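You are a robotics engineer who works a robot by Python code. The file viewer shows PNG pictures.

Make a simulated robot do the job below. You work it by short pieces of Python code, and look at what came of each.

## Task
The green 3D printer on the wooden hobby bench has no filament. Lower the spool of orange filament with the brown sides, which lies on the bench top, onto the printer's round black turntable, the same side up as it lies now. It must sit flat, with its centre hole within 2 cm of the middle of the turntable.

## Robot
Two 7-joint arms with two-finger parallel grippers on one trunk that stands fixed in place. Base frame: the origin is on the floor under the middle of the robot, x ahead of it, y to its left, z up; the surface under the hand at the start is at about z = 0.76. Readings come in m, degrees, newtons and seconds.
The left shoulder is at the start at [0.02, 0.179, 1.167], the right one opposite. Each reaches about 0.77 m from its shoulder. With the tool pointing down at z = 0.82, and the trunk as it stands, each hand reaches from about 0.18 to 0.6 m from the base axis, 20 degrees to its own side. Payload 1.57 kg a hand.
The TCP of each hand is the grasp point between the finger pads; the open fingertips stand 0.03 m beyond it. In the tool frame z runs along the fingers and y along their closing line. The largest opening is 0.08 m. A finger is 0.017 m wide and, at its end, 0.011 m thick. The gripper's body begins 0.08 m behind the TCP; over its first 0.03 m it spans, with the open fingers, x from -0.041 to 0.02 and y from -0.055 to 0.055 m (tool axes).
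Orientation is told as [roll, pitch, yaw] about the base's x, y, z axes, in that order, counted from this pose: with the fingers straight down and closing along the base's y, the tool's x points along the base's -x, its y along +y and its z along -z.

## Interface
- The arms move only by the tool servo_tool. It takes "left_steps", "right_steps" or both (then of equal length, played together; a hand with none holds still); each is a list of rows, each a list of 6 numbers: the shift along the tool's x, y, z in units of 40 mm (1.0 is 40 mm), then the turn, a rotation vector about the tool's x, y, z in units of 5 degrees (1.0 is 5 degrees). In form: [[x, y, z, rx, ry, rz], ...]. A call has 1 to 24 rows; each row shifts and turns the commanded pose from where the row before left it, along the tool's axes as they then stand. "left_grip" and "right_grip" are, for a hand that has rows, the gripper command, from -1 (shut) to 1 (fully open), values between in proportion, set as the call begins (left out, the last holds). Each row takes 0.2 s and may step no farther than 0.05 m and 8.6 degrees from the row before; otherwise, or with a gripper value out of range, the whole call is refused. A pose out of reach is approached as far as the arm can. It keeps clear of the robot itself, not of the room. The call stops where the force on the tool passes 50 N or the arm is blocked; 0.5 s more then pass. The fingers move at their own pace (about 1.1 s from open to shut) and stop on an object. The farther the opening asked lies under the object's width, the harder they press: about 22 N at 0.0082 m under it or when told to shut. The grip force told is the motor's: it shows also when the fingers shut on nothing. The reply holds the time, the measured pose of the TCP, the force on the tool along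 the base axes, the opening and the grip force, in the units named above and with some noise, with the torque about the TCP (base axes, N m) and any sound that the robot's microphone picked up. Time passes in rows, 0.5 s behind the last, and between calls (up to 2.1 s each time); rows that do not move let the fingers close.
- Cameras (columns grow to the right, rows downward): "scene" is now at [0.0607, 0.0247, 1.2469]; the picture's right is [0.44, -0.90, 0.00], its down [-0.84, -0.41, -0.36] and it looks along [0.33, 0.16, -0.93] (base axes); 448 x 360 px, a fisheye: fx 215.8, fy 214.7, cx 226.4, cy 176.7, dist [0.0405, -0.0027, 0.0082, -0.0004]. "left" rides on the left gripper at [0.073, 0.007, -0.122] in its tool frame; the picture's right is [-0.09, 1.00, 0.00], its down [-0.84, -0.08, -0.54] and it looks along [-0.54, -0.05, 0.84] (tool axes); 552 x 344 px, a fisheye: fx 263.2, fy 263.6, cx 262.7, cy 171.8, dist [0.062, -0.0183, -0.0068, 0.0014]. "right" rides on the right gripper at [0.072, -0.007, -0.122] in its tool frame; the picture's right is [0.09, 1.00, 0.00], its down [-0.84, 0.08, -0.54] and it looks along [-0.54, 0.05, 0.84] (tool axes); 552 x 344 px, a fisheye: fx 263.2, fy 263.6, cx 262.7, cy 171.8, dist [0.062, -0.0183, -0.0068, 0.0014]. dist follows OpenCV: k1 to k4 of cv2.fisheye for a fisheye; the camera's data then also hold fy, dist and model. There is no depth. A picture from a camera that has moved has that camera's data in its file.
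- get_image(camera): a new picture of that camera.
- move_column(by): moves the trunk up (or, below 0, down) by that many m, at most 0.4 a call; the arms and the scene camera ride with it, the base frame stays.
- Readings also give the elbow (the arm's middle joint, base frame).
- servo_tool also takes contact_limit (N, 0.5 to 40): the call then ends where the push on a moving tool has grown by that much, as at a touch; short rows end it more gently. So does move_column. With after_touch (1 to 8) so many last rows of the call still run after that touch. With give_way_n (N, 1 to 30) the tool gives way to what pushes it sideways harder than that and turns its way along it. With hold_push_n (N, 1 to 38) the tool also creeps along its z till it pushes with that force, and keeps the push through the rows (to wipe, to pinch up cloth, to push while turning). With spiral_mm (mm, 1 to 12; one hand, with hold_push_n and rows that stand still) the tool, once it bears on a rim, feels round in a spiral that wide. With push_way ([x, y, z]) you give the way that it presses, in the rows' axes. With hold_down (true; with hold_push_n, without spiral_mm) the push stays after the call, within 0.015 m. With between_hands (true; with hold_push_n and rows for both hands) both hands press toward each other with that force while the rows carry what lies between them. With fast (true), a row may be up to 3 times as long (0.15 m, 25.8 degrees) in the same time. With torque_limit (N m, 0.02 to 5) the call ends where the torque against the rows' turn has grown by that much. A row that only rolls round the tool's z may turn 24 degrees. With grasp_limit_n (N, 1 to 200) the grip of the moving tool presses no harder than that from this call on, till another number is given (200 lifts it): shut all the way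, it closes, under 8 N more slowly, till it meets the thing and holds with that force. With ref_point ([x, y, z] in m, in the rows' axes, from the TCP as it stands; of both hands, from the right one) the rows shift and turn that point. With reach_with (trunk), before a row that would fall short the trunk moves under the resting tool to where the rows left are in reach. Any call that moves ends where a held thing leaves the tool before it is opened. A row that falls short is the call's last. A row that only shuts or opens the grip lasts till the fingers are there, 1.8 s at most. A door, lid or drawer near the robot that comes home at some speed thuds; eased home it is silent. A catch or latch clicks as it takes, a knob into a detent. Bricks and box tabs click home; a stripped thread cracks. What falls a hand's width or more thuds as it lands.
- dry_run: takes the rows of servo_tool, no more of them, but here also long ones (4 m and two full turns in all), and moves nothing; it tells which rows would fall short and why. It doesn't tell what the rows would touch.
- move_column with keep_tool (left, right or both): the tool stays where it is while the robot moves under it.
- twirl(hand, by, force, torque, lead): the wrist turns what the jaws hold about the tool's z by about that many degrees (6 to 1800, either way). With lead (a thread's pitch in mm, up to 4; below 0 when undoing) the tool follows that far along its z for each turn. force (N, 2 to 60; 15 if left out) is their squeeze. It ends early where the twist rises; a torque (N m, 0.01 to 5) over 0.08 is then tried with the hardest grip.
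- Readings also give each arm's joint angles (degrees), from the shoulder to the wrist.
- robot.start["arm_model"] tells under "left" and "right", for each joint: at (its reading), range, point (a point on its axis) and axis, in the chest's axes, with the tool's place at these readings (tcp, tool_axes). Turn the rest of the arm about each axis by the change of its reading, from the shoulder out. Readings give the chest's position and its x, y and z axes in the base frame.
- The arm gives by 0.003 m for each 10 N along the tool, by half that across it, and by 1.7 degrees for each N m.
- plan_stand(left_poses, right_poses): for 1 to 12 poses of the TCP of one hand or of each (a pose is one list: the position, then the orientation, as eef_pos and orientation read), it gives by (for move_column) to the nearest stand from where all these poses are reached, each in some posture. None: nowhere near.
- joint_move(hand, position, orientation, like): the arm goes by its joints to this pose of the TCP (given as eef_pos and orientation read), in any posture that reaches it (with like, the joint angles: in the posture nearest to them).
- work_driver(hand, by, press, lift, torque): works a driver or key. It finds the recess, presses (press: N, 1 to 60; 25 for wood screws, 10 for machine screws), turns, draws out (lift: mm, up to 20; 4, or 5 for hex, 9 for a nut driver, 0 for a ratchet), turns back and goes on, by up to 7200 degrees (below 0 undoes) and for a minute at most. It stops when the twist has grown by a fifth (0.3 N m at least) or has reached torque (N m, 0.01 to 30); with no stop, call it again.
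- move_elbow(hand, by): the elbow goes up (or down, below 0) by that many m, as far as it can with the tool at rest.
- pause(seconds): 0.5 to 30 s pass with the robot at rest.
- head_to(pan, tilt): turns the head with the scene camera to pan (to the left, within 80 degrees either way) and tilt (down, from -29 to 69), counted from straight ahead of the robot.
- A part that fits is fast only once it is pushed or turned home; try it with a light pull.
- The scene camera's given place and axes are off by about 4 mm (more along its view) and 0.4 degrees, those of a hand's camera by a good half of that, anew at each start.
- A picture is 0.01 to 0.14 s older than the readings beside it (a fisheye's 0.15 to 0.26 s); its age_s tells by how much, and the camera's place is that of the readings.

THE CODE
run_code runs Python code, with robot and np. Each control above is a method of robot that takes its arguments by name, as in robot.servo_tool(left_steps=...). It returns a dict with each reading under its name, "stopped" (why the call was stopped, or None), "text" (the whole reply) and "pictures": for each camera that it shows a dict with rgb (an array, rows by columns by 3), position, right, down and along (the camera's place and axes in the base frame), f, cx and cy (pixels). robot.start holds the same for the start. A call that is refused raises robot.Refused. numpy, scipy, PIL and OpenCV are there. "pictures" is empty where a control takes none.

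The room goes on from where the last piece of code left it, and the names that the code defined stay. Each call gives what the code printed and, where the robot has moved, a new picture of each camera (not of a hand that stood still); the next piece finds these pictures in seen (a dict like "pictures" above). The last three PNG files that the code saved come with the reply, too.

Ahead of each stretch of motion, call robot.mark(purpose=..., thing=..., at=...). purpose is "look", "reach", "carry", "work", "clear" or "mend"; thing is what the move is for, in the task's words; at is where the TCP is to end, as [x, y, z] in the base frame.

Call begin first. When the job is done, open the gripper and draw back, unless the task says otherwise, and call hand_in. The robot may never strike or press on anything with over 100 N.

Request:
begin()

```text
The code runs in /workdir/runs/start0.
clock: 0.0
left_eef_pos: [0.2792, 0.3827, 1.0935]
left_orientation: [-0.1, 0.0, 0.1]
left_ft_force: [0.4, -0.1, 0.4]
left_torque: [0.01, -0.01, -0.01]
left_finger_gap: 0.0801
left_gripper_force: 0.0
left_joint angles: [14.4, 116.6, -5.9, 113.0, 117.4, -88.6, 17.9]
left_elbow: [0.0147, 0.4414, 1.2955]
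right_eef_pos: [0.3952, 0.0627, 1.0273]
right_orientation: [-0.1, 0.0, 0.0]
right_ft_force: [-0.6, -0.4, -0.3]
right_torque: [0.01, -0.06, -0.01]
right_finger_gap: 0.08
right_gripper_force: 0.1
right_joint angles: [94.0, 7.6, -81.4, 84.7, -86.8, 99.5, -102.4]
right_elbow: [0.312, -0.191, 1.1917]
trunk travel left (down, up): [-0.22, 0.35]
chest position: [-0.0003, -0.0005, 1.167]
chest axes: [[1.0, 0.0002, 0.0], [-0.0002, 1.0, 0.0], [0.0, 0.0, 1.0]]
head pan, tilt: [26.0, 68.8]
at 0 s; pictures: scene, right, left
```

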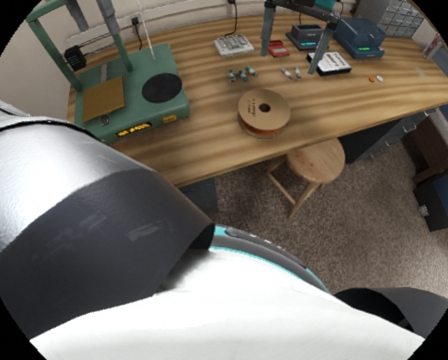

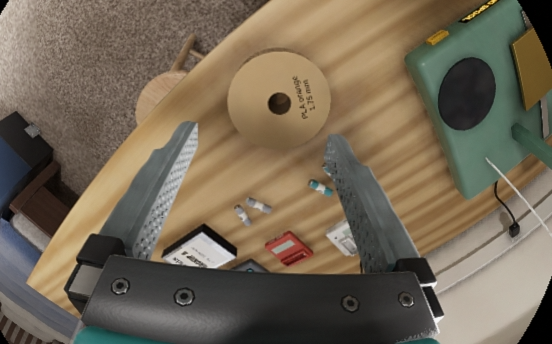

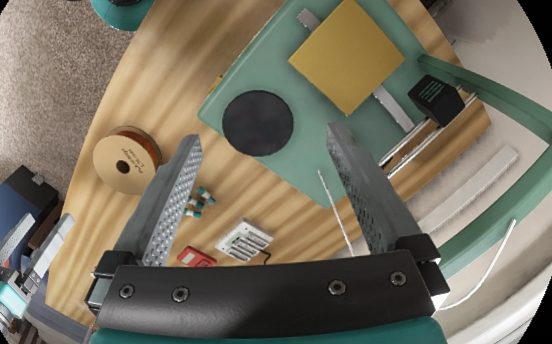

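```python
import cv2
from PIL import Image
S=robot.start
print(S.keys())
for k,p in S['pictures'].items():
    print(k,{a:(b if a!='rgb' else b.shape) for a,b in p.items()})
    Image.fromarray(p['rgb']).resize((p['rgb'].shape[1]*3,p['rgb'].shape[0]*3),Image.BICUBIC).save(k+'.png')
print(S['arm_model'])
```

```text
dict_keys(['stopped', 'text', 'clock', 'left_eef_pos', 'left_orientation', 'left_ft_force', 'left_torque', 'left_finger_gap', 'left_gripper_force', 'left_joint angles', 'left_elbow', 'right_eef_pos', 'right_orientation', 'right_ft_force', 'right_torque', 'right_finger_gap', 'right_gripper_force', 'right_joint angles', 'right_elbow', 'trunk travel left (down, up)', 'chest position', 'chest axes', 'head pan, tilt', 'pictures', 'arm_model'])
scene {'position': array([0.0607, 0.0247, 1.2469]), 'right': array([ 0.4379, -0.899 ,  0.    ]), 'down': array([-0.8379, -0.4081, -0.3624]), 'along': array([ 0.3258,  0.1587, -0.932 ]), 'f': 215.8, 'cx': 226.4, 'cy': 176.7, 'fy': 214.7, 'dist': array([ 0.0405, -0.0027,  0.0082, -0.0004]), 'model': 'fisheye', 'age_s': 0.222, 'rgb': (360, 448, 3)}
right {'position': array([0.3232, 0.0568, 1.1504]), 'right': array([-0.09  ,  0.996 , -0.0012]), 'down': array([0.8373, 0.0763, 0.5413]), 'along': array([ 0.5392,  0.0477, -0.8408]), 'f': 263.2, 'cx': 262.7, 'cy': 171.8, 'fy': 263.6, 'dist': array([ 0.062 , -0.0183, -0.0068,  0.0014]), 'model': 'fisheye', 'age_s': 0.184, 'rgb': (344, 552, 3)}
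left {'position': array([0.2072, 0.3885, 1.2159]), 'right': array([9.030e-02, 9.959e-01, 7.000e-04]), 'down': array([ 0.8363, -0.0762,  0.5429]), 'along': array([ 0.5406, -0.0484, -0.8399]), 'f': 263.2, 'cx': 262.7, 'cy': 171.8, 'fy': 263.6, 'dist': array([ 0.062 , -0.0183, -0.0068,  0.0014]), 'model': 'fisheye', 'age_s': 0.232, 'rgb': (344, 552, 3)}
{'left': {'at': [14.42, 116.58, -5.9, 113.0, 117.43, -88.65, 17.94], 'range': [[-66.0, 170.0], [-23.0, 147.0], [-147.0, 147.0], [2.0, 144.0], [-164.0, 164.0], [-115.0, 115.0], [-172.0, 172.0]], 'point': [[0.02, 0.1132, 0.0], [0.02, 0.1792, 0.0], [0.0103, 0.2573, 0.0379], [0.0155, 0.441, 0.1307], [0.1053, 0.4384, 0.1417], [0.2792, 0.3822, 0.1375], [0.2793, 0.3822, 0.0825]], 'axis': [[0.0, -1.0, 0.0], [0.9685, 0.0, 0.249], [0.1114, -0.8943, -0.4333], [0.1219, 0.445, -0.8872], [-0.9514, 0.3071, 0.0233], [-0.3072, -0.9517, -0.0003], [-0.0004, -0.0002, 1.0]], 'slides': [False, False, False, False, False, False, False], 'tcp': [0.2793, 0.3823, -0.0725], 'tool_axes': [[-1.0, -0.0008, -0.0004], [-0.0008, 1.0, 0.0002], [0.0004, 0.0002, -1.0]]}, 'right': {'at': [94.03, 7.63, -81.37, 84.66, -86.82, 99.5, -102.38], 'range': [[-66.0, 170.0], [-23.0, 147.0], [-147.0, 147.0], [2.0, 144.0], [-164.0, 164.0], [-115.0, 115.0], [-172.0, 172.0]], 'point': [[0.02, -0.1132, 0.0], [0.02, -0.1792, 0.0], [0.1064, -0.1908, 0.0061], [0.3113, -0.1901, 0.0248], [0.3571, -0.1136, 0.0405], [0.3958, 0.0625, 0.0706], [0.3958, 0.0625, 0.0156]], 'axis': [[0.0, -1.0, 0.0], [0.0702, 0.0, -0.9975], [0.9887, -0.1328, 0.0696], [-0.0893, -0.1487, 0.9848], [0.2119, 0.9633, 0.1647], [-0.9767, 0.2148, 0.0001], [-0.0002, -0.0003, -1.0]], 'slides': [False, False, False, False, False, False, False], 'tcp': [0.3958, 0.0624, -0.1394], 'tool_axes': [[-1.0, 0.0005, 0.0002], [0.0005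, 1.0, -0.0003], [-0.0002, -0.0003, -1.0]]}}
at 0 s; pictures: scene.png, right.png, left.png
```

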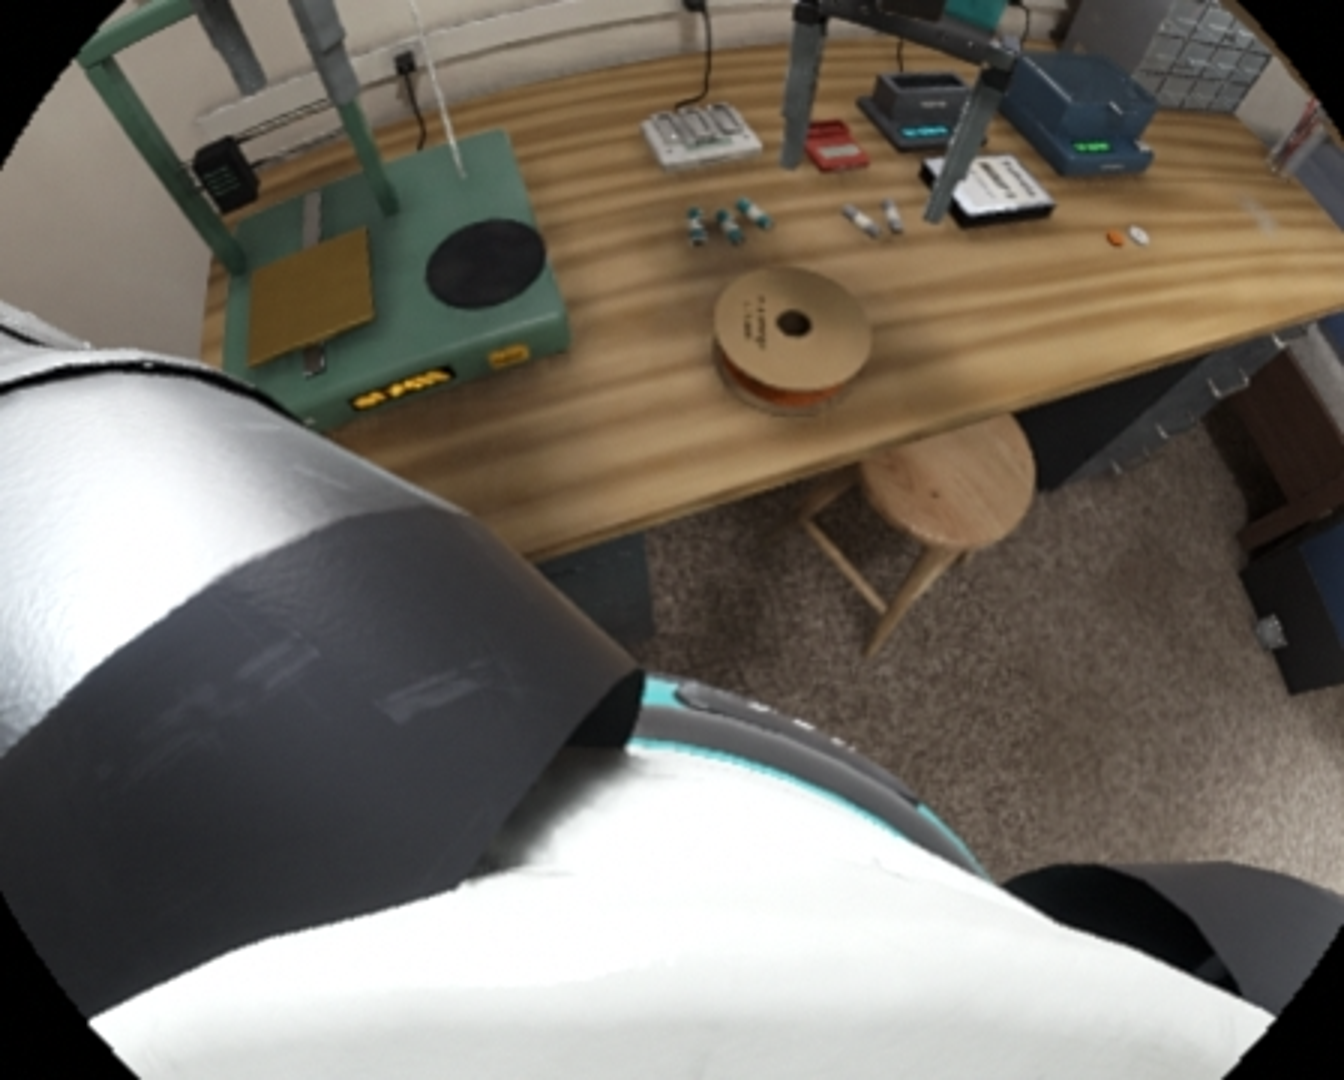

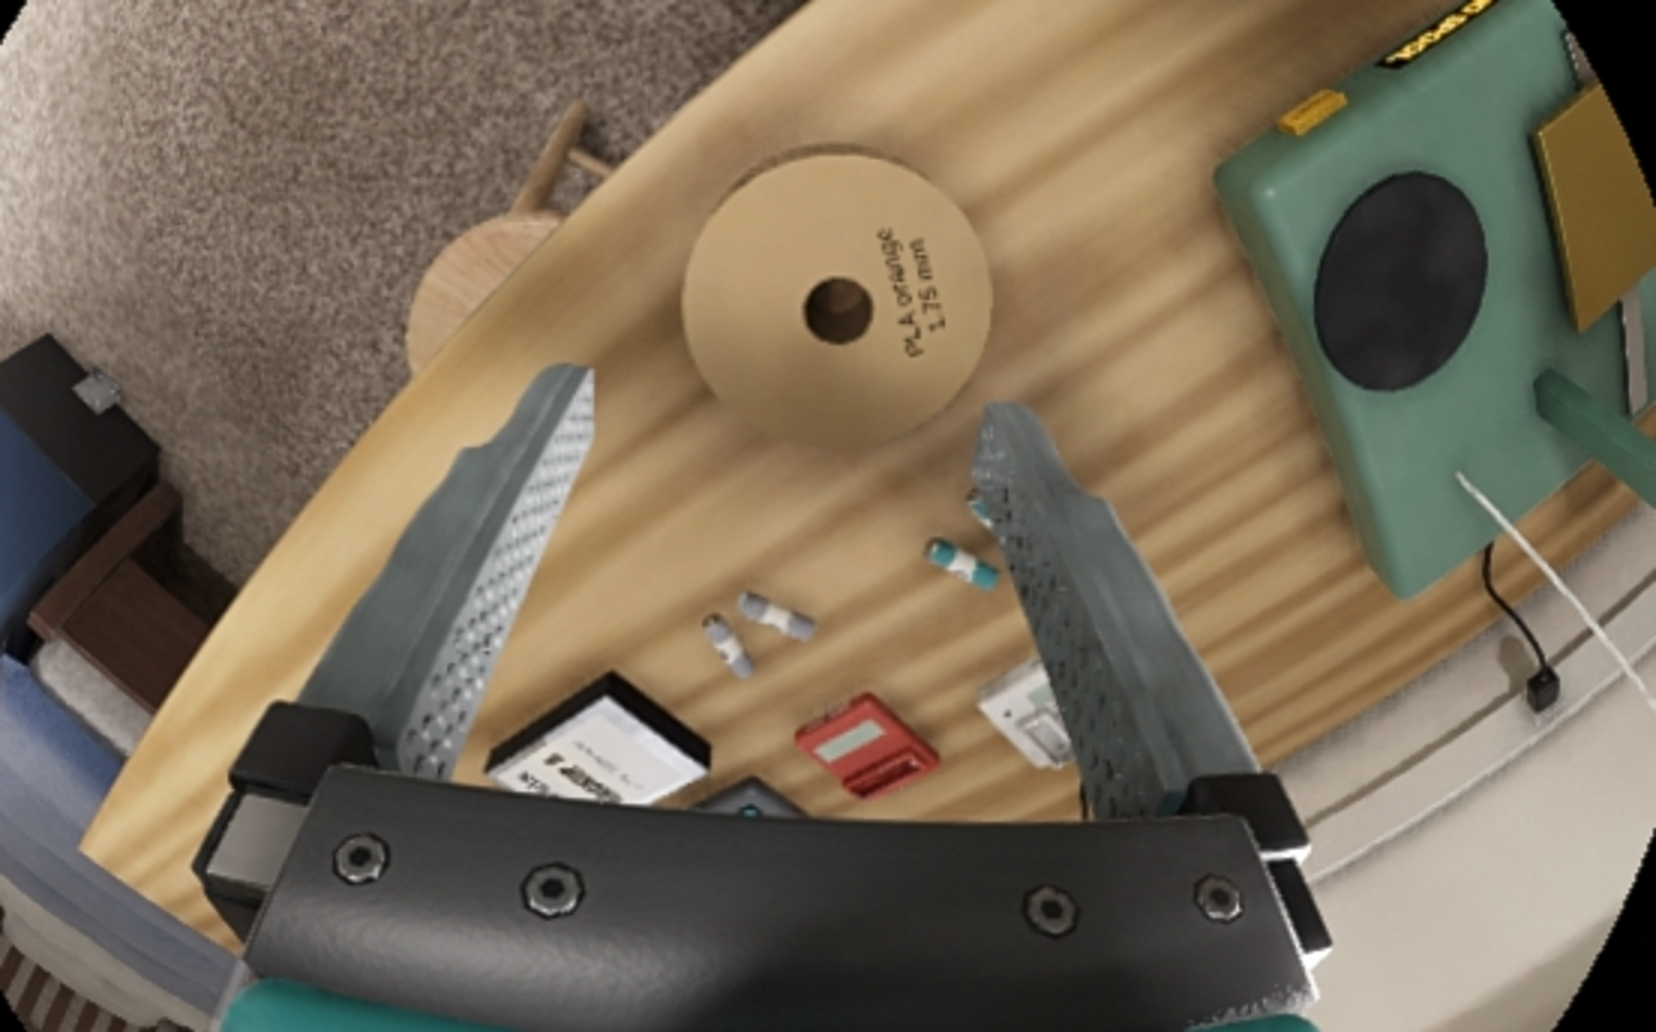

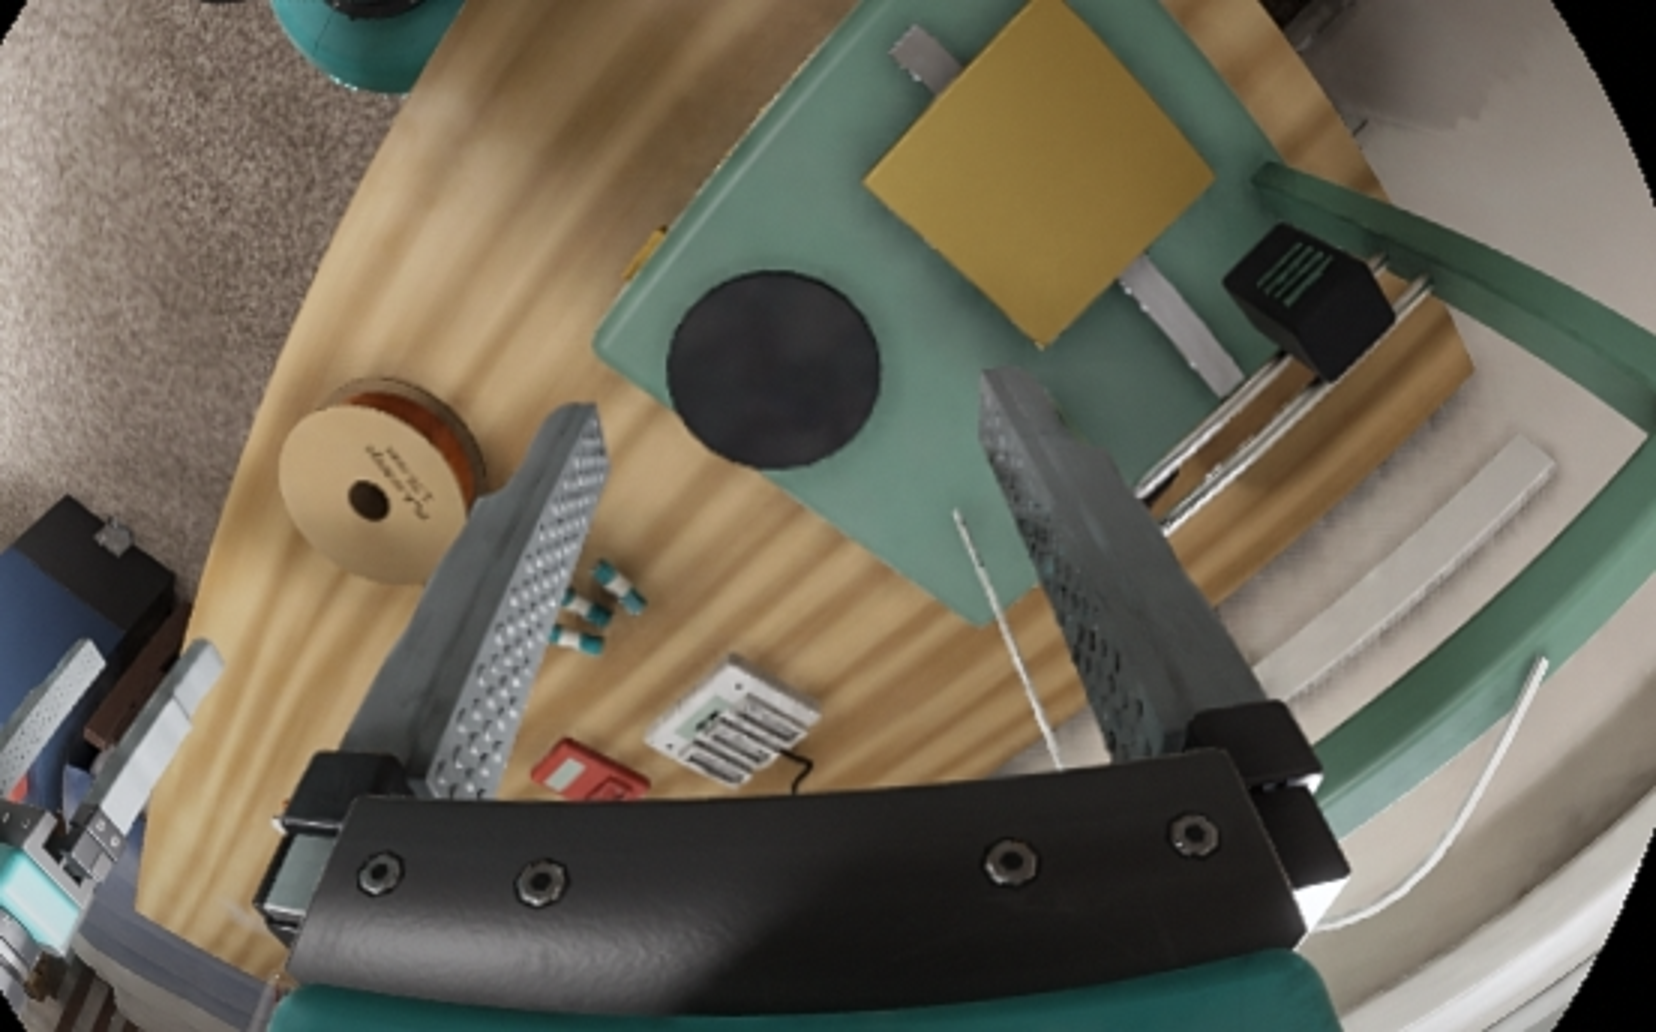

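```python
from scipy.optimize import least_squares
from scipy.spatial.transform import Rotation as Rot
P0=S['pictures']
def KD(p): return np.array([[p['f'],0,p['cx']],[0,p['fy'],p['cy']],[0,0,1.]]),np.array(p['dist'],float).reshape(4,1)
def axes(p): return np.array([p['right'],p['down'],p['along']]).T
def ray(p,uv):
    x=(uv[0]-p['cx'])/p['f'];y=(uv[1]-p['cy'])/p['fy'];td=np.hypot(x,y);t=td;k=p['dist']
    for i in range(30):
        t-= (t*(1+k[0]*t**2+k[1]*t**4+k[2]*t**6+k[3]*t**8)-td)/(1+3*k[0]*t**2+5*k[1]*t**4+7*k[2]*t**6+9*k[3]*t**8)
    d=np.array([x/td*np.sin(t),y/td*np.sin(t),np.cos(t)]) if td>1e-9 else np.array([0,0,1.])
    d=axes(p)@d
    return d/np.linalg.norm(d)
def proj(p,X):
    X=np.atleast_2d(X); c=(X-p['position'])@axes(p)
    r=np.hypot(c[:,0],c[:,1]);t=np.arctan2(r,c[:,2]);k=p['dist']
    td=t*(1+k[0]*t**2+k[1]*t**4+k[2]*t**6+k[3]*t**8)
    return np.c_[p['cx']+p['f']*td*c[:,0]/r,p['cy']+p['fy']*td*c[:,1]/r]
def onz(p,uv,z):
    d=ray(p,uv);return p['position']+d*(z-p['position'][2])/d[2]
def tri(obs):
    A=np.zeros((3,3));b=np.zeros(3)
    for p,uv in obs:
        d=ray(p,uv);M=np.eye(3)-np.outer(d,d);A+=M;b+=M@p['position']
    X=np.linalg.solve(A,b)
    return X,[np.round(proj(p,X)[0]-uv,1) for p,uv in obs]
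def u3(x,y): return np.array([(x+.5)/3-.5,(y+.5)/3-.5])
sc,ri,le=P0['scene'],P0['right'],P0['left']
print('hole',tri([(sc,u3(794,323)),(ri,u3(838,311)),(le,u3(368,501))]))
print('turn',tri([(sc,u3(486,263)),(ri,u3(1402,281)),(le,u3(774,369))]))
print('tube base',tri([(sc,u3(463,176)),(ri,u3(1459,475)),(le,u3(956,511))]))
print('bat',tri([(sc,u3(755,214)),(ri,u3(961,563)),(le,u3(577,640))]))
print('bed',tri([(sc,u3(367,229)),(ri,u3(1580,333)),(le,u3(1042,349))]))
def crop(p,c,r,name,s=8):
    x,y=int(c[0]),int(c[1]);im=Image.fromarray(p['rgb']).crop((x-r,y-r,x+r,y+r)).resize((2*r*s,2*r*s),Image.BICUBIC);im.save(name);print(name,'origin',x-r,y-r,'scale',s)
crop(sc,(264,112),45,'a.png',10);crop(ri,(279,100),64,'b.png');crop(le,(128,160),50,'c.png',10)
```

```text
hole (array([0.43069439, 0.09177247, 0.81110733]), [array([1.3, 0.5]), array([2.8, 0.3]), array([-0.1, -0.1])])
turn (array([0.3656239 , 0.36702878, 0.82724714]), [array([1. , 0.9]), array([2. , 0.2]), array([0.4, 0.5])])
tube base (array([0.46155268, 0.46505987, 0.83268498]), [array([1.2, 0.9]), array([ 1.9, -0.5]), array([0.8, 1.1])])
bat (array([0.59197693, 0.1897835 , 0.77030789]), [array([1.2, 0.8]), array([2.6, 0.7]), array([-0.1, -0. ])])
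bed (array([0.35676628, 0.50714634, 0.84267404]), [array([ 1.1, -0.2]), array([ 0.7, -0.7]), array([ 1. , -0.5])])
a.png origin 219 67 scale 10
b.png origin 215 36 scale 8
c.png origin 78 110 scale 10
at 0 s; pictures: a.png, b.png, c.png
```

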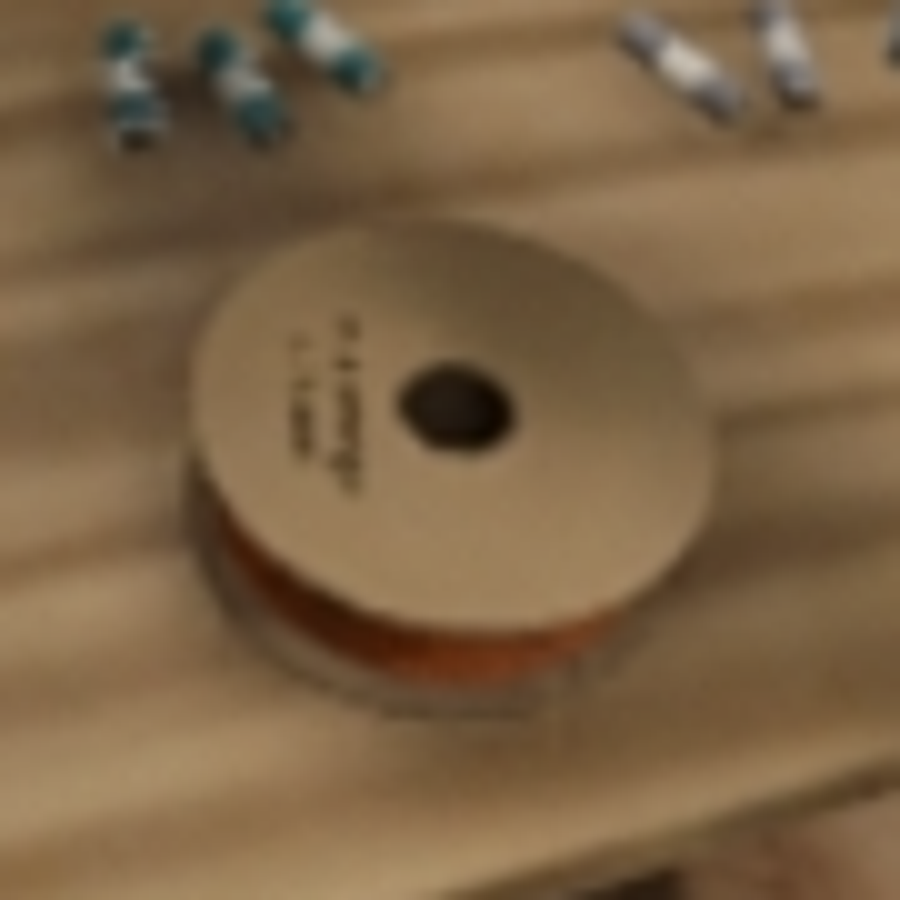

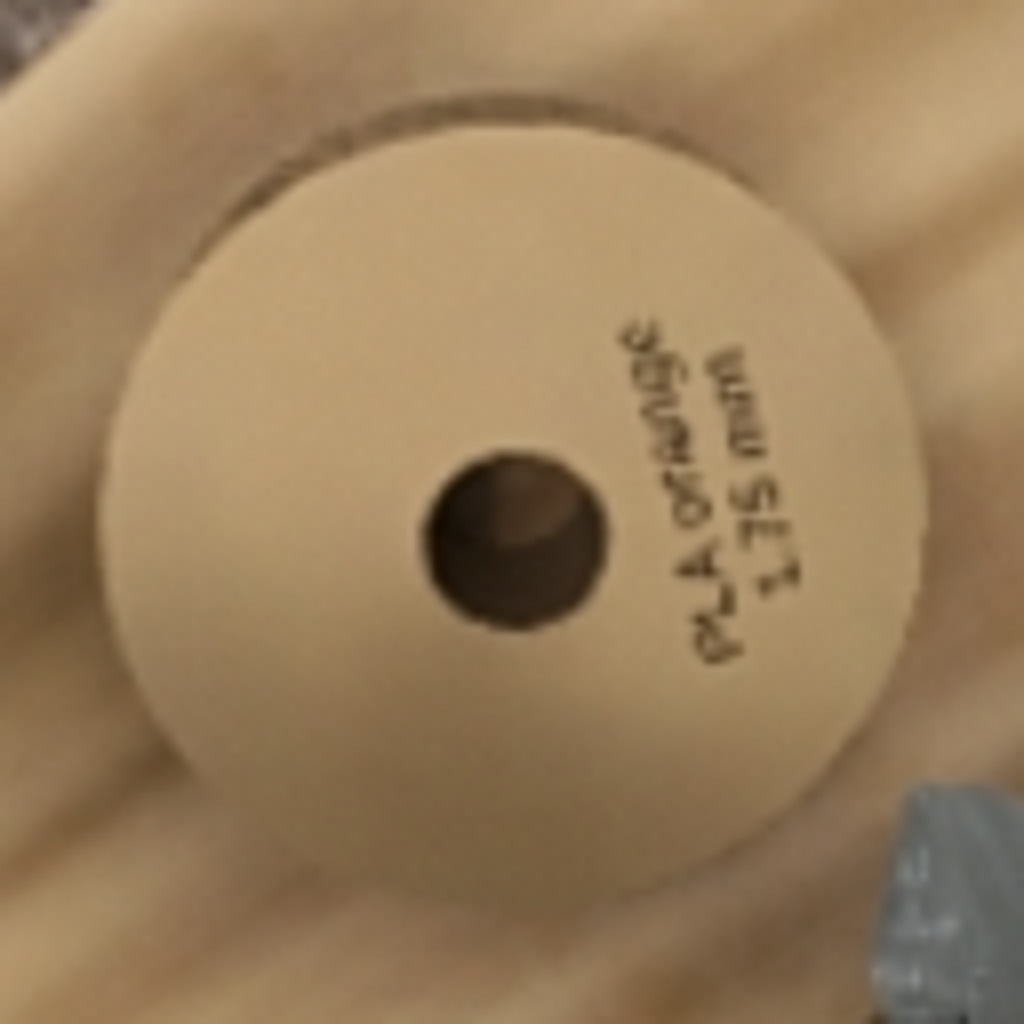

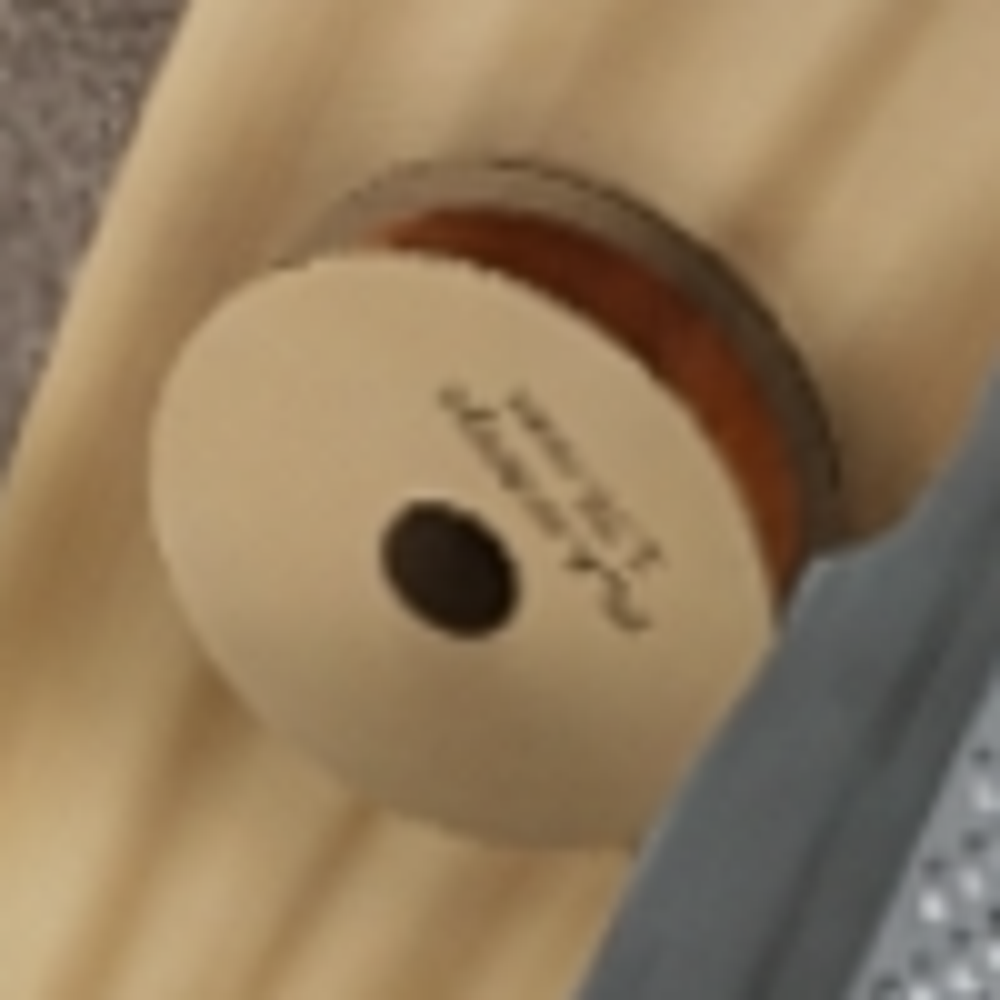

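```python
def cc(o,s,pts): return [np.array([o[0]+(x+.5)/s-.5,o[1]+(y+.5)/s-.5]) for x,y in pts]
def fitc(p,uvs,z):
    X=np.array([onz(p,u,z)[:2] for u in uvs])
    r=least_squares(lambda q:np.linalg.norm(X-q[:2],axis=1)-q[2],[*X.mean(0),.05])
    return np.round(r.x,4),round(float(np.abs(r.fun).max()),4)
rimR=cc((215,36),8,[(512,124),(100,520),(926,510),(190,272),(800,232),(190,775),(800,800),(340,160),(680,155),(890,350),(890,680),(125,660)])
holeR=cc((215,36),8,[(515,450),(421,540),(609,540),(515,632),(449,477),(582,477),(449,605),(582,605)])
rimS=cc((219,67),10,[(430,217),(190,385),(716,450),(480,631),(620,603),(300,573),(220,490),(600,265),(260,270),(690,540)])
holeS=cc((219,67),10,[(452,362),(398,405),(516,412),(462,456)])
rimL=cc((78,110),10,[(370,251),(150,470),(550,848),(770,610),(700,420),(550,293),(220,310),(200,650),(350,790)])
holeL=cc((78,110),10,[(432,499),(380,555),(521,585),(468,639)])
for z in (.805,.81,.815):
    print(z,'R',fitc(ri,rimR,z),fitc(ri,holeR,z));print('  S',fitc(sc,rimS,z),fitc(sc,holeS,z));print('  L',fitc(le,rimL,z),fitc(le,holeL,z))
lowL=cc((78,110),10,[(500,162),(400,175),(330,212),(600,188),(700,250),(780,340),(835,470)])
lowR=cc((215,36),8,[(500,92),(400,105),(300,155),(230,215),(600,103),(680,135)])
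lowS=cc((219,67),10,[(440,716),(520,712),(300,672),(215,585),(186,490),(600,672)])
for z in (.755,.76,.765,.77):
    print(z,fitc(le,lowL,z),fitc(ri,lowR,z),fitc(sc,lowS,z))
filL=cc((78,110),10,[(490,205),(400,222),(600,232),(700,300),(770,400),(803,500)])
print('fil',fitc(le,filL,.765))
def dark(p,c,thr=None):
    im=p['rgb'].astype(float);g=cv2.GaussianBlur(im,(0,0),.6)
    m=((g[...,1]<68)&(g[...,1]-g[...,0]<12)).astype(np.uint8)
    m=cv2.morphologyEx(m,cv2.MORPH_CLOSE,np.ones((5,5),np.uint8))
    cs,_=cv2.findContours(m,cv2.RETR_EXTERNAL,cv2.CHAIN_APPROX_NONE)
    for k in cs:
        if cv2.pointPolygonTest(k,(float(c[0]),float(c[1])),False)>0: return k[:,0,:].astype(float)
tS,tR,tL=dark(sc,u3(486,263)),dark(ri,u3(1402,281)),dark(le,u3(774,369))
for z in (.82,.825,.83,.835): print('T',z,fitc(sc,tS,z),fitc(ri,tR,z),fitc(le,tL,z))
print('post base',tri([(sc,u3(391,210)),(ri,u3(1542,392))]))
print('corner',tri([(sc,u3(565,318)),(ri,u3(1250,185)),(le,u3(600,348))]))
print('far corner',tri([(sc,u3(503,133)),(ri,u3(1405,595)),(le,u3(982,624))]))
print('other post base',tri([(sc,u3(238,270)),(le,u3(1262,180))]))
```

```text
0.805 R (array([0.4332, 0.0886, 0.0712]), 0.0004) (array([0.4326, 0.0885, 0.0161]), 0.0002)
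  S (array([0.4358, 0.0961, 0.0709]), 0.0012) (array([0.4358, 0.0965, 0.016 ]), 0.0003)
  L (array([0.4338, 0.0884, 0.0703]), 0.0016) (array([0.434 , 0.0881, 0.0161]), 0.0003)
0.81 R (array([0.4316, 0.0882, 0.0702]), 0.0004) (array([0.431 , 0.0881, 0.0159]), 0.0002)
  S (array([0.4316, 0.0953, 0.0701]), 0.0012) (array([0.4315, 0.0957, 0.0158]), 0.0003)
  L (array([0.4311, 0.092 , 0.0694]), 0.0016) (array([0.4312, 0.0918, 0.0159]), 0.0003)
0.815 R (array([0.43  , 0.0877, 0.0691]), 0.0004) (array([0.4295, 0.0876, 0.0157]), 0.0002)
  S (array([0.4274, 0.0945, 0.0693]), 0.0011) (array([0.4273, 0.0949, 0.0157]), 0.0003)
  L (array([0.4283, 0.0957, 0.0685]), 0.0016) (array([0.4285, 0.0954, 0.0157]), 0.0003)
0.755 (array([0.4371, 0.0842, 0.0697]), 0.0004) (array([0.4305, 0.0889, 0.0686]), 0.0003) (array([0.4396, 0.0975, 0.0696]), 0.0009)
0.76 (array([0.4346, 0.0875, 0.0689]), 0.0004) (array([0.4292, 0.0885, 0.0677]), 0.0003) (array([0.4357, 0.0968, 0.0689]), 0.0009)
0.765 (array([0.4321, 0.0908, 0.0682]), 0.0003) (array([0.4278, 0.0881, 0.0669]), 0.0003) (array([0.4319, 0.096 , 0.0682]), 0.0009)
0.77 (array([0.4296, 0.0941, 0.0674]), 0.0003) (array([0.4265, 0.0877, 0.066 ]), 0.0003) (array([0.428 , 0.0953, 0.0675]), 0.0008)
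fil (array([0.4337, 0.0901, 0.0604]), 0.0007)
T 0.82 (array([0.3746, 0.3801, 0.0579]), 0.0025) (array([0.3688, 0.3734, 0.0587]), 0.0015) (array([0.3707, 0.3656, 0.0569]), 0.0016)
T 0.825 (array([0.3709, 0.3759, 0.0572]), 0.0025) (array([0.3681, 0.3686, 0.0578]), 0.0015) (array([0.3686, 0.3659, 0.0561]), 0.0015)
T 0.83 (array([0.3673, 0.3717, 0.0566]), 0.0024) (array([0.3674, 0.3638, 0.0569]), 0.0015) (array([0.3666, 0.3662, 0.0554]), 0.0015)
T 0.835 (array([0.3636, 0.3676, 0.0559]), 0.0024) (array([0.3667, 0.3591, 0.056 ]), 0.0014) (array([0.3645, 0.3665, 0.0547]), 0.0015)
post base (array([0.40630877, 0.53303972, 0.81514273]), [array([0.3, 0.5]), array([0.8, 0.7])])
corner (array([0.34558659, 0.27168952, 0.81389252]), [array([0.8, 0.8]), array([2.2, 2.4]), array([-0.6, -1.2])])
far corner (array([0.55957398, 0.48777641, 0.81967653]), [array([0.8, 0.3]), array([1.1, 0. ]), array([ 0.5, -0. ])])
other post base (array([0.26495208, 0.62185663, 0.84525144]), [array([ 1. , -0.6]), array([ 1. , -2.1])])
at 0 s; pictures: none, as the robot has not moved
```

```python
R0=np.diag([-1.,1,-1])
def Rof(o): return Rot.from_euler('xyz',o,degrees=True).as_matrix()@R0
Rl=Rof(S['left_orientation']);pl=np.array(S['left_eef_pos'])
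def ontool(p,uv,R,t,ax,val):
    o=R.T@(p['position']-t);d=R.T@ray(p,uv);return o+d*(val-o[ax])/d[ax]
print('outer edge -y finger')
for q in [(560,406),(545,425),(520,465),(503,490),(480,497),(440,560),(400,645),(345,745)]: print(q,ontool(le,u3(*q),Rl,pl,0,.0085).round(4))
print('inner near edge')
for q in [(583,405),(575,445),(520,570),(430,780)]: print(q,ontool(le,u3(*q),Rl,pl,0,.0085).round(4),ontool(le,u3(*q),Rl,pl,1,-.04).round(4))
print('inner far edge')
for q in [(597,405),(610,462),(560,590),(495,795)]: print(q,ontool(le,u3(*q),Rl,pl,1,-.04).round(4))
print('outer edge +y finger')
for q in [(1020,367),(1045,390),(1075,440),(1110,460),(1160,540),(1260,695)]: print(q,ontool(le,u3(*q),Rl,pl,0,.0085).round(4))
print(robot.plan_stand(left_poses=[[.431,.049,.81,0,0,0],[.431,.049,.93,0,0,0],[.3675,.325,.93,0,0,0],[.3675,.325,.878,0,0,0]]))
print(robot.plan_stand(right_poses=[[.431,.049,.81,0,0,0],[.3675,.325,.878,0,0,0]]))
def rows_for(p0,R_0,pts,Rs=None):
    rows=[];p=np.array(p0,float);R=R_0
    for i,q in enumerate(pts):
        Rn=R if Rs is None else Rs[i]
        rows.append([*(R.T@(np.array(q)-p)/.04),*(np.degrees(Rot.from_matrix(R.T@Rn).as_rotvec())/5)])
        p=np.array(q,float);R=Rn
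    return [[float(v) for v in r] for r in rows]
Rr=Rof(S['right_orientation']);pr=np.array(S['right_eef_pos'])
print(robot.dry_run(right_steps=rows_for(pr,Rr,[[.37,-.1,1.03],[.34,-.21,1.03],[.34,-.21,1.03]]),left_steps=rows_for(pl,Rl,[[.32,.28,1.07],[.40,.11,.98],[.431,.049,.88]]))['text'])
```

```text
outer edge -y finger
(560, 406) [ 0.0085 -0.0483  0.0261]
(545, 425) [ 0.0085 -0.0492  0.0173]
(520, 465) [ 0.0085 -0.0496  0.0009]
(503, 490) [ 0.0085 -0.0501 -0.008 ]
(480, 497) [ 0.0085 -0.054  -0.0097]
(440, 560) [ 0.0085 -0.0545 -0.0283]
(400, 645) [ 0.0085 -0.0532 -0.0482]
(345, 745) [ 0.0085 -0.0536 -0.0665]
inner near edge
(583, 405) [ 0.0085 -0.0429  0.0252] [ 0.0123 -0.04    0.0163]
(575, 445) [ 0.0085 -0.0402  0.0068] [ 0.0088 -0.04    0.0061]
(520, 570) [ 0.0085 -0.0396 -0.0325] [ 0.0079 -0.04   -0.0317]
(430, 780) [ 0.0085 -0.0398 -0.0715] [ 0.0082 -0.04   -0.0712]
inner far edge
(597, 405) [ 0.0081 -0.04    0.0254]
(610, 462) [-0.0055 -0.04    0.0254]
(560, 590) [-0.0051 -0.04   -0.0199]
(495, 795) [-0.0066 -0.04   -0.0617]
outer edge +y finger
(1020, 367) [0.0085 0.0478 0.0258]
(1045, 390) [0.0085 0.0497 0.0139]
(1075, 440) [ 0.0085  0.049  -0.0069]
(1110, 460) [ 0.0085  0.0527 -0.0144]
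(1160, 540) [ 0.0085  0.0521 -0.0373]
(1260, 695) [ 0.0085  0.0527 -0.068 ]
{'stopped': None, 'text': 'by: None', 'by': None, 'pictures': {}}
{'stopped': None, 'text': 'by: None', 'by': None, 'pictures': {}}
left hand would fall short: row 3 (row 3: joint 1, 2 at its end (1 is at the shoulder); short by 0.105 m and 0.0 degrees; the last pose is in reach with the trunk moved by 0.15 m; with reach_with the robot looks for a place from which the rows are in reach)
at 0 s; pictures: scene
```

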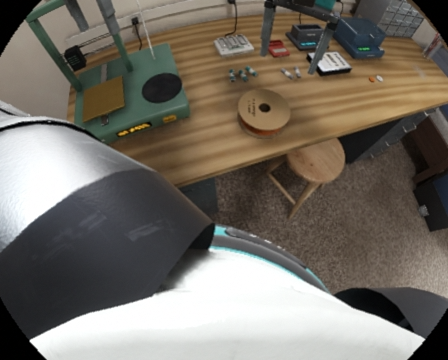

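```python
AM=S['arm_model'];chest=np.array(S['chest position'])
def fk(h,q,full=False):
    m=AM[h];R=np.eye(3);t=np.zeros(3);pts=[]
    for i in range(7):
        a=np.array(m['axis'][i]);a/=np.linalg.norm(a);p=np.array(m['point'][i])
        pts.append(R@p+t)
        Ri=Rot.from_rotvec(a*np.radians(q[i]-m['at'][i])).as_matrix()
        t=R@(p-Ri@p)+t;R=R@Ri
    T=R@np.array(m['tcp'])+t;RR=R@np.array(m['tool_axes']).T
    return (T,RR,pts) if full else (T,RR)
def ik(h,pos,R,q0,dz=0,mid=0.0):
    rg=np.array(AM[h]['range']);tgt=np.array(pos)-chest-[0,0,dz]
    def f(q):
        T,RR=fk(h,q)
        return np.r_[(T-tgt)*1000,np.degrees(Rot.from_matrix(RR.T@R).as_rotvec())*3,(q-q0)*.002,mid*((q-rg.mean(1))/(rg[:,1]-rg[:,0])*2)**4]
    r=least_squares(f,np.clip(q0,rg[:,0]+.1,rg[:,1]-.1),bounds=(rg[:,0],rg[:,1]))
    return r.x,np.linalg.norm(r.fun[:6])
C=np.array([.431,.091]);T=np.array([.3675,.367])
ql=np.array(S['left_joint angles'])
for ang in (-90,-135,180,135,90,45):
    u=np.array([np.cos(np.radians(ang)),np.sin(np.radians(ang))])
    for yaw in {((ang+90+180)%360)-180,((ang-90+180)%360)-180}:
        if abs(yaw)>100: continue
        g=[*(C+.042*u),.81];t=[*(T+.042*u),.878]
        q,e=ik('left',g,Rof([0,0,yaw]),ql,mid=.5)
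        ps=[[*g,0,0,yaw],[g[0],g[1],.9,0,0,yaw],[*t,0,0,yaw]]
        print(ang,yaw,q.round(0),round(e,1),(fk('left',q,True)[2][3]+chest).round(3),[robot.plan_stand(left_poses=[[float(v) for v in p]])['by'] for p in ps])
```

```text
-90 0 [-66. 147.  36. 112.  92. -30.  70.] 97.9 [0.261 0.323 1.249] [0.1, 0.2, 0.0]
-135 -45 [-66. 147.  35. 115.  90. -31.  28.] 82.2 [0.26  0.324 1.249] [0.1, 0.2, 0.0]
180 90 [ 54.  33. -70.  99.  60. -93. 150.] 0.0 [0.235 0.313 1.021] [0.1, 0.2, 0.0]
180 -90 [-66. 147.  33. 115.  90. -32. -18.] 63.1 [0.26  0.324 1.248] [0.1, 0.2, 0.0]
135 45 [ 63.  38. -82.  97.  68. -84. 104.] 0.0 [0.241 0.335 1.058] [0.1, 0.2, 0.0]
90 0 [ 65.  36. -82.  89.  70. -83.  53.] 0.0 [0.249 0.328 1.064] [-0.2, -0.1, 0.0]
45 -45 [-66. 147.  32. 104. 101. -30.  12.] 74.5 [0.26  0.325 1.248] [-0.1, 0.0, 0.0]
at 0 s; pictures: scene
```

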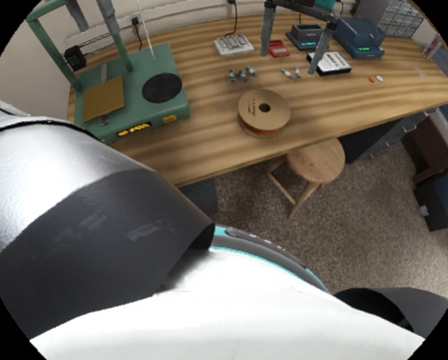

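```python
qn=np.array([65,36,-82,89,70,-83,53.])
for ang,yaw in ((-90,0),(-135,-45),(-120,-30),(90,0),(135,45),(180,-90),(45,-45)):
    u=np.array([np.cos(np.radians(ang)),np.sin(np.radians(ang))]);print(ang,yaw)
    for p in ([*(C+.042*u),.9],[*(C+.042*u),.81],[*(T+.042*u),.92],[*(T+.042*u),.878]):
        q,e=ik('left',p,Rof([0,0,yaw]),qn,mid=.5);print('   ',np.round(p,3),q.round(0),round(e,1),(fk('left',q,True)[2][3]+chest).round(3))
qa,e=ik('left',[.431,.049,.89],Rof([0,0,0]),qn,mid=.5)
for s in np.linspace(0,1,11):
    q=ql+(qa-ql)*s;t,R,pts=fk('left',q,True);print((t+chest).round(3),Rot.from_matrix(R@R0).as_euler('xyz',degrees=True).round(0),(pts[3]+chest).round(3))
def bez(c,n,ease=True):
    from math import comb
    c=np.array(c,float);k=len(c)-1;s=np.linspace(0,1,400)
    B=sum(comb(k,i)*(s**i*(1-s)**(k-i))[:,None]*c[i] for i in range(k+1))
    L=np.r_[0,np.cumsum(np.linalg.norm(np.diff(B,axis=0),axis=1))]
    t=np.arange(1,n+1)/n
    if ease: t=.3*t+.7*(3*t**2-2*t**3)
    return np.c_[[np.interp(t*L[-1],L,B[:,i]) for i in range(3)]].T,t
rp,_=bez([pr,[.38,-.1,1.03],[.32,-.23,1.03]],12);rp=np.r_[rp,np.repeat(rp[-1:],8,0)]
for ctrl in ([pl,[.28,.33,.95],[.33,.2,.9],[.431,.049,.89]],[pl,[.36,.33,1.0],[.43,.2,.92],[.431,.049,.89]],[pl,[.28,.38,.9],[.33,.3,.89],[.431,.049,.89]],[pl,[.431,.049,.89]],[pl,[.431,.133,.89]]):
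    lp,_=bez(ctrl,20)
    r=robot.dry_run(left_steps=rows_for(pl,Rl,lp),right_steps=rows_for(pr,Rr,rp));print(r['text'][:400])
print(r.keys())
```

```text
-90 0
    [0.431 0.049 0.9  ] [ 87.  26. -96.  90.  87. -82.  65.] 0.0 [0.294 0.279 1.148]
    [0.431 0.049 0.81 ] [ 72.  23. -93.  84.  75. -79.  62.] 0.0 [0.285 0.268 1.081]
    [0.368 0.325 0.92 ] [ 82.  73. -88. 107.  86. -86.  34.] 0.0 [0.129 0.45  1.153]
    [0.368 0.325 0.878] [ 73.  72. -85. 105.  82. -81.  33.] 0.0 [0.131 0.447 1.135]
-135 -45
    [0.401 0.061 0.9  ] [ 87.  30. -97. 100.  86. -82.  25.] 0.0 [0.285 0.302 1.15 ]
    [0.401 0.061 0.81 ] [ 72.  28. -95.  93.  73. -78.  22.] 0.0 [0.276 0.292 1.083]
    [0.338 0.337 0.92 ] [ 77.  80. -83. 113.  86. -86. -12.] 0.0 [0.098 0.46  1.153]
    [0.338 0.337 0.878] [ 69.  78. -82. 111.  81. -80. -12.] 0.0 [0.102 0.458 1.139]
-120 -30
    [0.41  0.055 0.9  ] [ 87.  28. -97.  97.  86. -82.  39.] 0.0 [0.289 0.293 1.149]
    [0.41  0.055 0.81 ] [ 72.  26. -94.  90.  74. -78.  36.] 0.0 [0.279 0.283 1.082]
    [0.347 0.331 0.92 ] [ 79.  78. -85. 112.  86. -86.   4.] 0.0 [0.109 0.457 1.152]
    [0.347 0.331 0.878] [ 70.  76. -83. 110.  81. -80.   4.] 0.0 [0.112 0.455 1.138]
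90 0
    [0.431 0.133 0.9  ] [ 86.  39. -95.  96.  86. -82.  57.] 0.0 [0.262 0.341 1.147]
    [0.431 0.133 0.81 ] [ 71.  36. -91.  89.  75. -78.  54.] 0.0 [0.257 0.329 1.084]
    [0.368 0.409 0.92 ] [ 78.  79. -83.  95.  87. -85.  17.] 0.0 [0.103 0.459 1.153]
    [0.368 0.409 0.878] [ 69.  77. -80.  94.  85. -80.  16.] 0.0 [0.106 0.457 1.139]
135 45
    [0.401 0.121 0.9  ] [ 86.  41. -96. 104.  85. -83. 109.] 0.0 [0.258 0.347 1.147]
    [0.401 0.121 0.81 ] [ 69.  38. -90.  97.  72. -79. 106.] 0.0 [0.25  0.337 1.079]
    [0.338 0.397 0.92 ] [ 73.  84. -79. 105.  87. -85.  66.] 0.0 [0.078 0.465 1.155]
    [0.338 0.397 0.878] [ 65.  82. -78. 103.  84. -79.  66.] 0.0 [0.082 0.464 1.144]
180 -90
    [0.389 0.091 0.9  ] [ 87.  37. -97. 106.  85. -82. -20.] 0.0 [0.27 0.33 1.15]
    [0.389 0.091 0.81 ] [ 72.  35. -95.  99.  73. -78. -23.] 0.0 [0.262 0.321 1.085]
    [0.326 0.367 0.92 ] [ 72.  84. -79. 112.  86. -85. -62.] 0.0 [0.075 0.466 1.155]
    [0.326 0.367 0.878] [ 65.  83. -78. 110.  82. -79. -62.] 0.0 [0.08  0.464 1.145]
45 -45
    [0.461 0.121 0.9  ] [ 86.  33. -95.  86.  87. -83.   8.] 0.0 [0.277 0.316 1.146]
    [0.461 0.121 0.81 ] [ 72.  31. -91.  79.  76. -77.   5.] 0.0 [0.272 0.303 1.085]
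    [0.397 0.397 0.92 ] [ 82.  73. -87.  90.  88. -85. -28.] 0.0 [0.133 0.448 1.153]
    [0.397 0.397 0.878] [ 73.  71. -83.  88.  85. -80. -28.] 0.0 [0.136 0.446 1.135]
[0.279 0.382 1.094] [ 0. -0.  0.] [0.015 0.44  1.298]
[0.287 0.388 1.057] [-7. -0.  7.] [0.016 0.459 1.252]
[0.3   0.378 1.017] [-13.   1.  12.] [0.028 0.469 1.207]
[0.319 0.353 0.979] [-18.   4.  15.] [0.05  0.47  1.165]
[0.34  0.315 0.947] [-21.   7.  15.] [0.082 0.462 1.131]
[0.361 0.268 0.922] [-23.  10.  14.] [0.119 0.447 1.106]
[0.38  0.217 0.904] [-22.  11.  12.] [0.16  0.424 1.092]
[0.395 0.165 0.894] [-19.  11.   9.] [0.201 0.395 1.089]
[0.407 0.118 0.888] [-14.   9.   6.] [0.239 0.36  1.098]
[0.418 0.079 0.887] [-8.  6.  3.] [0.27  0.32  1.115]
[0.431 0.049 0.89 ] [-0. -0. -0.] [0.294 0.278 1.141]
left hand would fall short: row 15, 16, 17, 18, 19, 20 (row 15: joint 1, 2 at its end (1 is at the shoulder); short by 0.008 m and 0.0 degrees; the last pose is in reach with the trunk moved by 0.15 m; with reach_with the robot looks for a place from which the rows are in reach)
left hand would fall short: row 15, 16, 17, 18, 19, 20 (row 15: joint 1, 2 at its end (1 is at the shoulder); short by 0.017 m and 0.0 degrees; the last pose is in reach with the trunk moved by 0.15 m; with reach_with the robot looks for a place from which the rows are in reach)
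every row is in reach
left hand would fall short: row 15, 16, 17, 18, 19, 20 (row 15: joint 1, 2 at its end (1 is at the shoulder); short by 0.007 m and 0.0 degrees; the last pose is in reach with the trunk moved by 0.15 m; with reach_with the robot looks for a place from which the rows are in reach)
left hand would fall short: row 18, 19, 20 (row 18: joint 1, 2 at its end (1 is at the shoulder); short by 0.007 m and 0.0 degrees; the last pose is in reach with the trunk moved by -0.1 m; with reach_with the robot looks for a place from which the rows are in reach)
dict_keys(['stopped', 'text', 'left hand would fall short', 'pictures'])
at 0 s; pictures: scene
```

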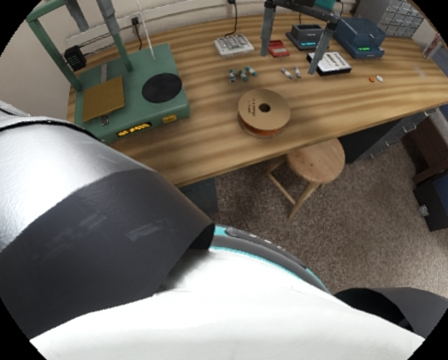

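```python
for ctrl in ([pl,[.28,.38,.9],[.33,.3,.89],[.431,.049,.885]],[pl,[.28,.38,.92],[.35,.27,.9],[.431,.049,.885]],[pl,[.28,.36,.92],[.35,.25,.9],[.431,.049,.885]],[pl,[.30,.38,.92],[.38,.3,.9],[.431,.049,.885]],[pl,[.28,.39,.89],[.31,.33,.9],[.431,.049,.885]],[pl,[.28,.38,.95],[.33,.3,.9],[.431,.049,.885]]):
    lp,_=bez(ctrl,20)
    full=np.r_[lp,[[.431,.049,.81],[.431,.049,.91],[.3675,.325,.91],[.3675,.325,.875]]]
    rp2=np.r_[rp,np.repeat(rp[-1:],4,0)]
    r=robot.dry_run(left_steps=rows_for(pl,Rl,full),right_steps=rows_for(pr,Rr,rp2));print(r['text'][:150], np.linalg.norm(lp-rp,axis=1).min().round(3))
lp,_=bez([pl,[.28,.38,.9],[.33,.3,.89],[.431,.049,.885]],20);print(lp.round(3))
```

```text
every row is in reach 0.333
every row is in reach 0.333
every row is in reach 0.333
left hand would fall short: row 15, 16, 17, 18, 19, 20, 21, 22, 23 (row 15: joint 1, 2 at its end (1 is at the shoulder); short by 0.011 m and 0.0 deg 0.333
every row is in reach 0.333
every row is in reach 0.333
[[0.279 0.382 1.084]
 [0.28  0.382 1.069]
 [0.28  0.381 1.05 ]
 [0.282 0.378 1.028]
 [0.285 0.373 1.004]
 [0.29  0.364 0.978]
 [0.297 0.349 0.952]
 [0.308 0.328 0.931]
 [0.321 0.303 0.915]
 [0.334 0.274 0.905]
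 [0.348 0.245 0.898]
 [0.361 0.215 0.893]
 [0.374 0.186 0.891]
 [0.386 0.159 0.889]
 [0.396 0.133 0.887]
 [0.406 0.11  0.887]
 [0.415 0.089 0.886]
 [0.422 0.072 0.885]
 [0.427 0.058 0.885]
 [0.431 0.049 0.885]]
at 0 s; pictures: scene
```

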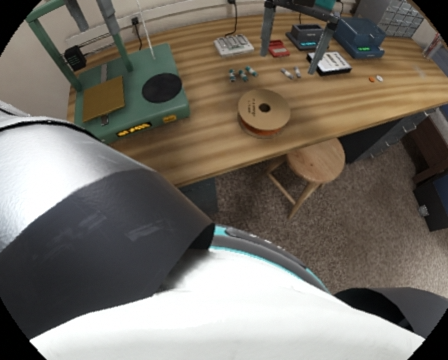

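```python
pre=[.431,.049,.875]
lp,_=bez([pl,[.28,.38,.9],[.33,.3,.90],pre],20)
Ls=rows_for(pl,Rl,lp,[R0]*20);Rs=rows_for(pr,Rr,rp)
d=robot.dry_run(left_steps=Ls,right_steps=Rs);print(d['text'])
if 'every row' in d['text']:
    robot.mark(purpose='reach',thing='spool of orange filament',at=pre)
    r=robot.servo_tool(left_steps=Ls,right_steps=Rs,left_grip=.8)
    print(r['text'])
```

```text
every row is in reach
clock: 5.0
left_eef_pos: [0.4318, 0.0497, 0.8754]
left_orientation: [-0.1, 0.0, 0.1]
left_ft_force: [0.1, 0.1, 0.0]
left_torque: [-0.02, -0.01, 0.02]
left_finger_gap: 0.0719
left_gripper_force: 0.3
left_joint angles: [62.8, 22.5, -67.2, 89.5, 64.5, -100.4, 59.6]
left_elbow: [0.2702, 0.2644, 1.0515]
right_eef_pos: [0.3188, -0.2287, 1.0305]
right_orientation: [-0.1, 0.0, 0.0]
right_ft_force: [0.7, -0.2, -0.1]
right_torque: [0.02, 0.01, 0.0]
right_finger_gap: 0.08
right_gripper_force: 0.1
right_joint angles: [89.9, 67.0, -73.7, 124.3, -80.7, 103.3, -121.5]
right_elbow: [0.1581, -0.4367, 1.1767]
left joints allow a turn about the tool's z of: [230.0, -120.0]
right joints allow a turn about the tool's z of: [290.0, -50.0]
trunk travel left (down, up): [-0.22, 0.35]
chest position: [-0.0004, -0.0004, 1.1667]
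chest axes: [[1.0, 0.0, 0.0001], [0.0, 1.0, -0.0001], [-0.0001, 0.0001, 1.0]]
head pan, tilt: [26.0, 68.8]
at 5 s; pictures: scene, right, left
```

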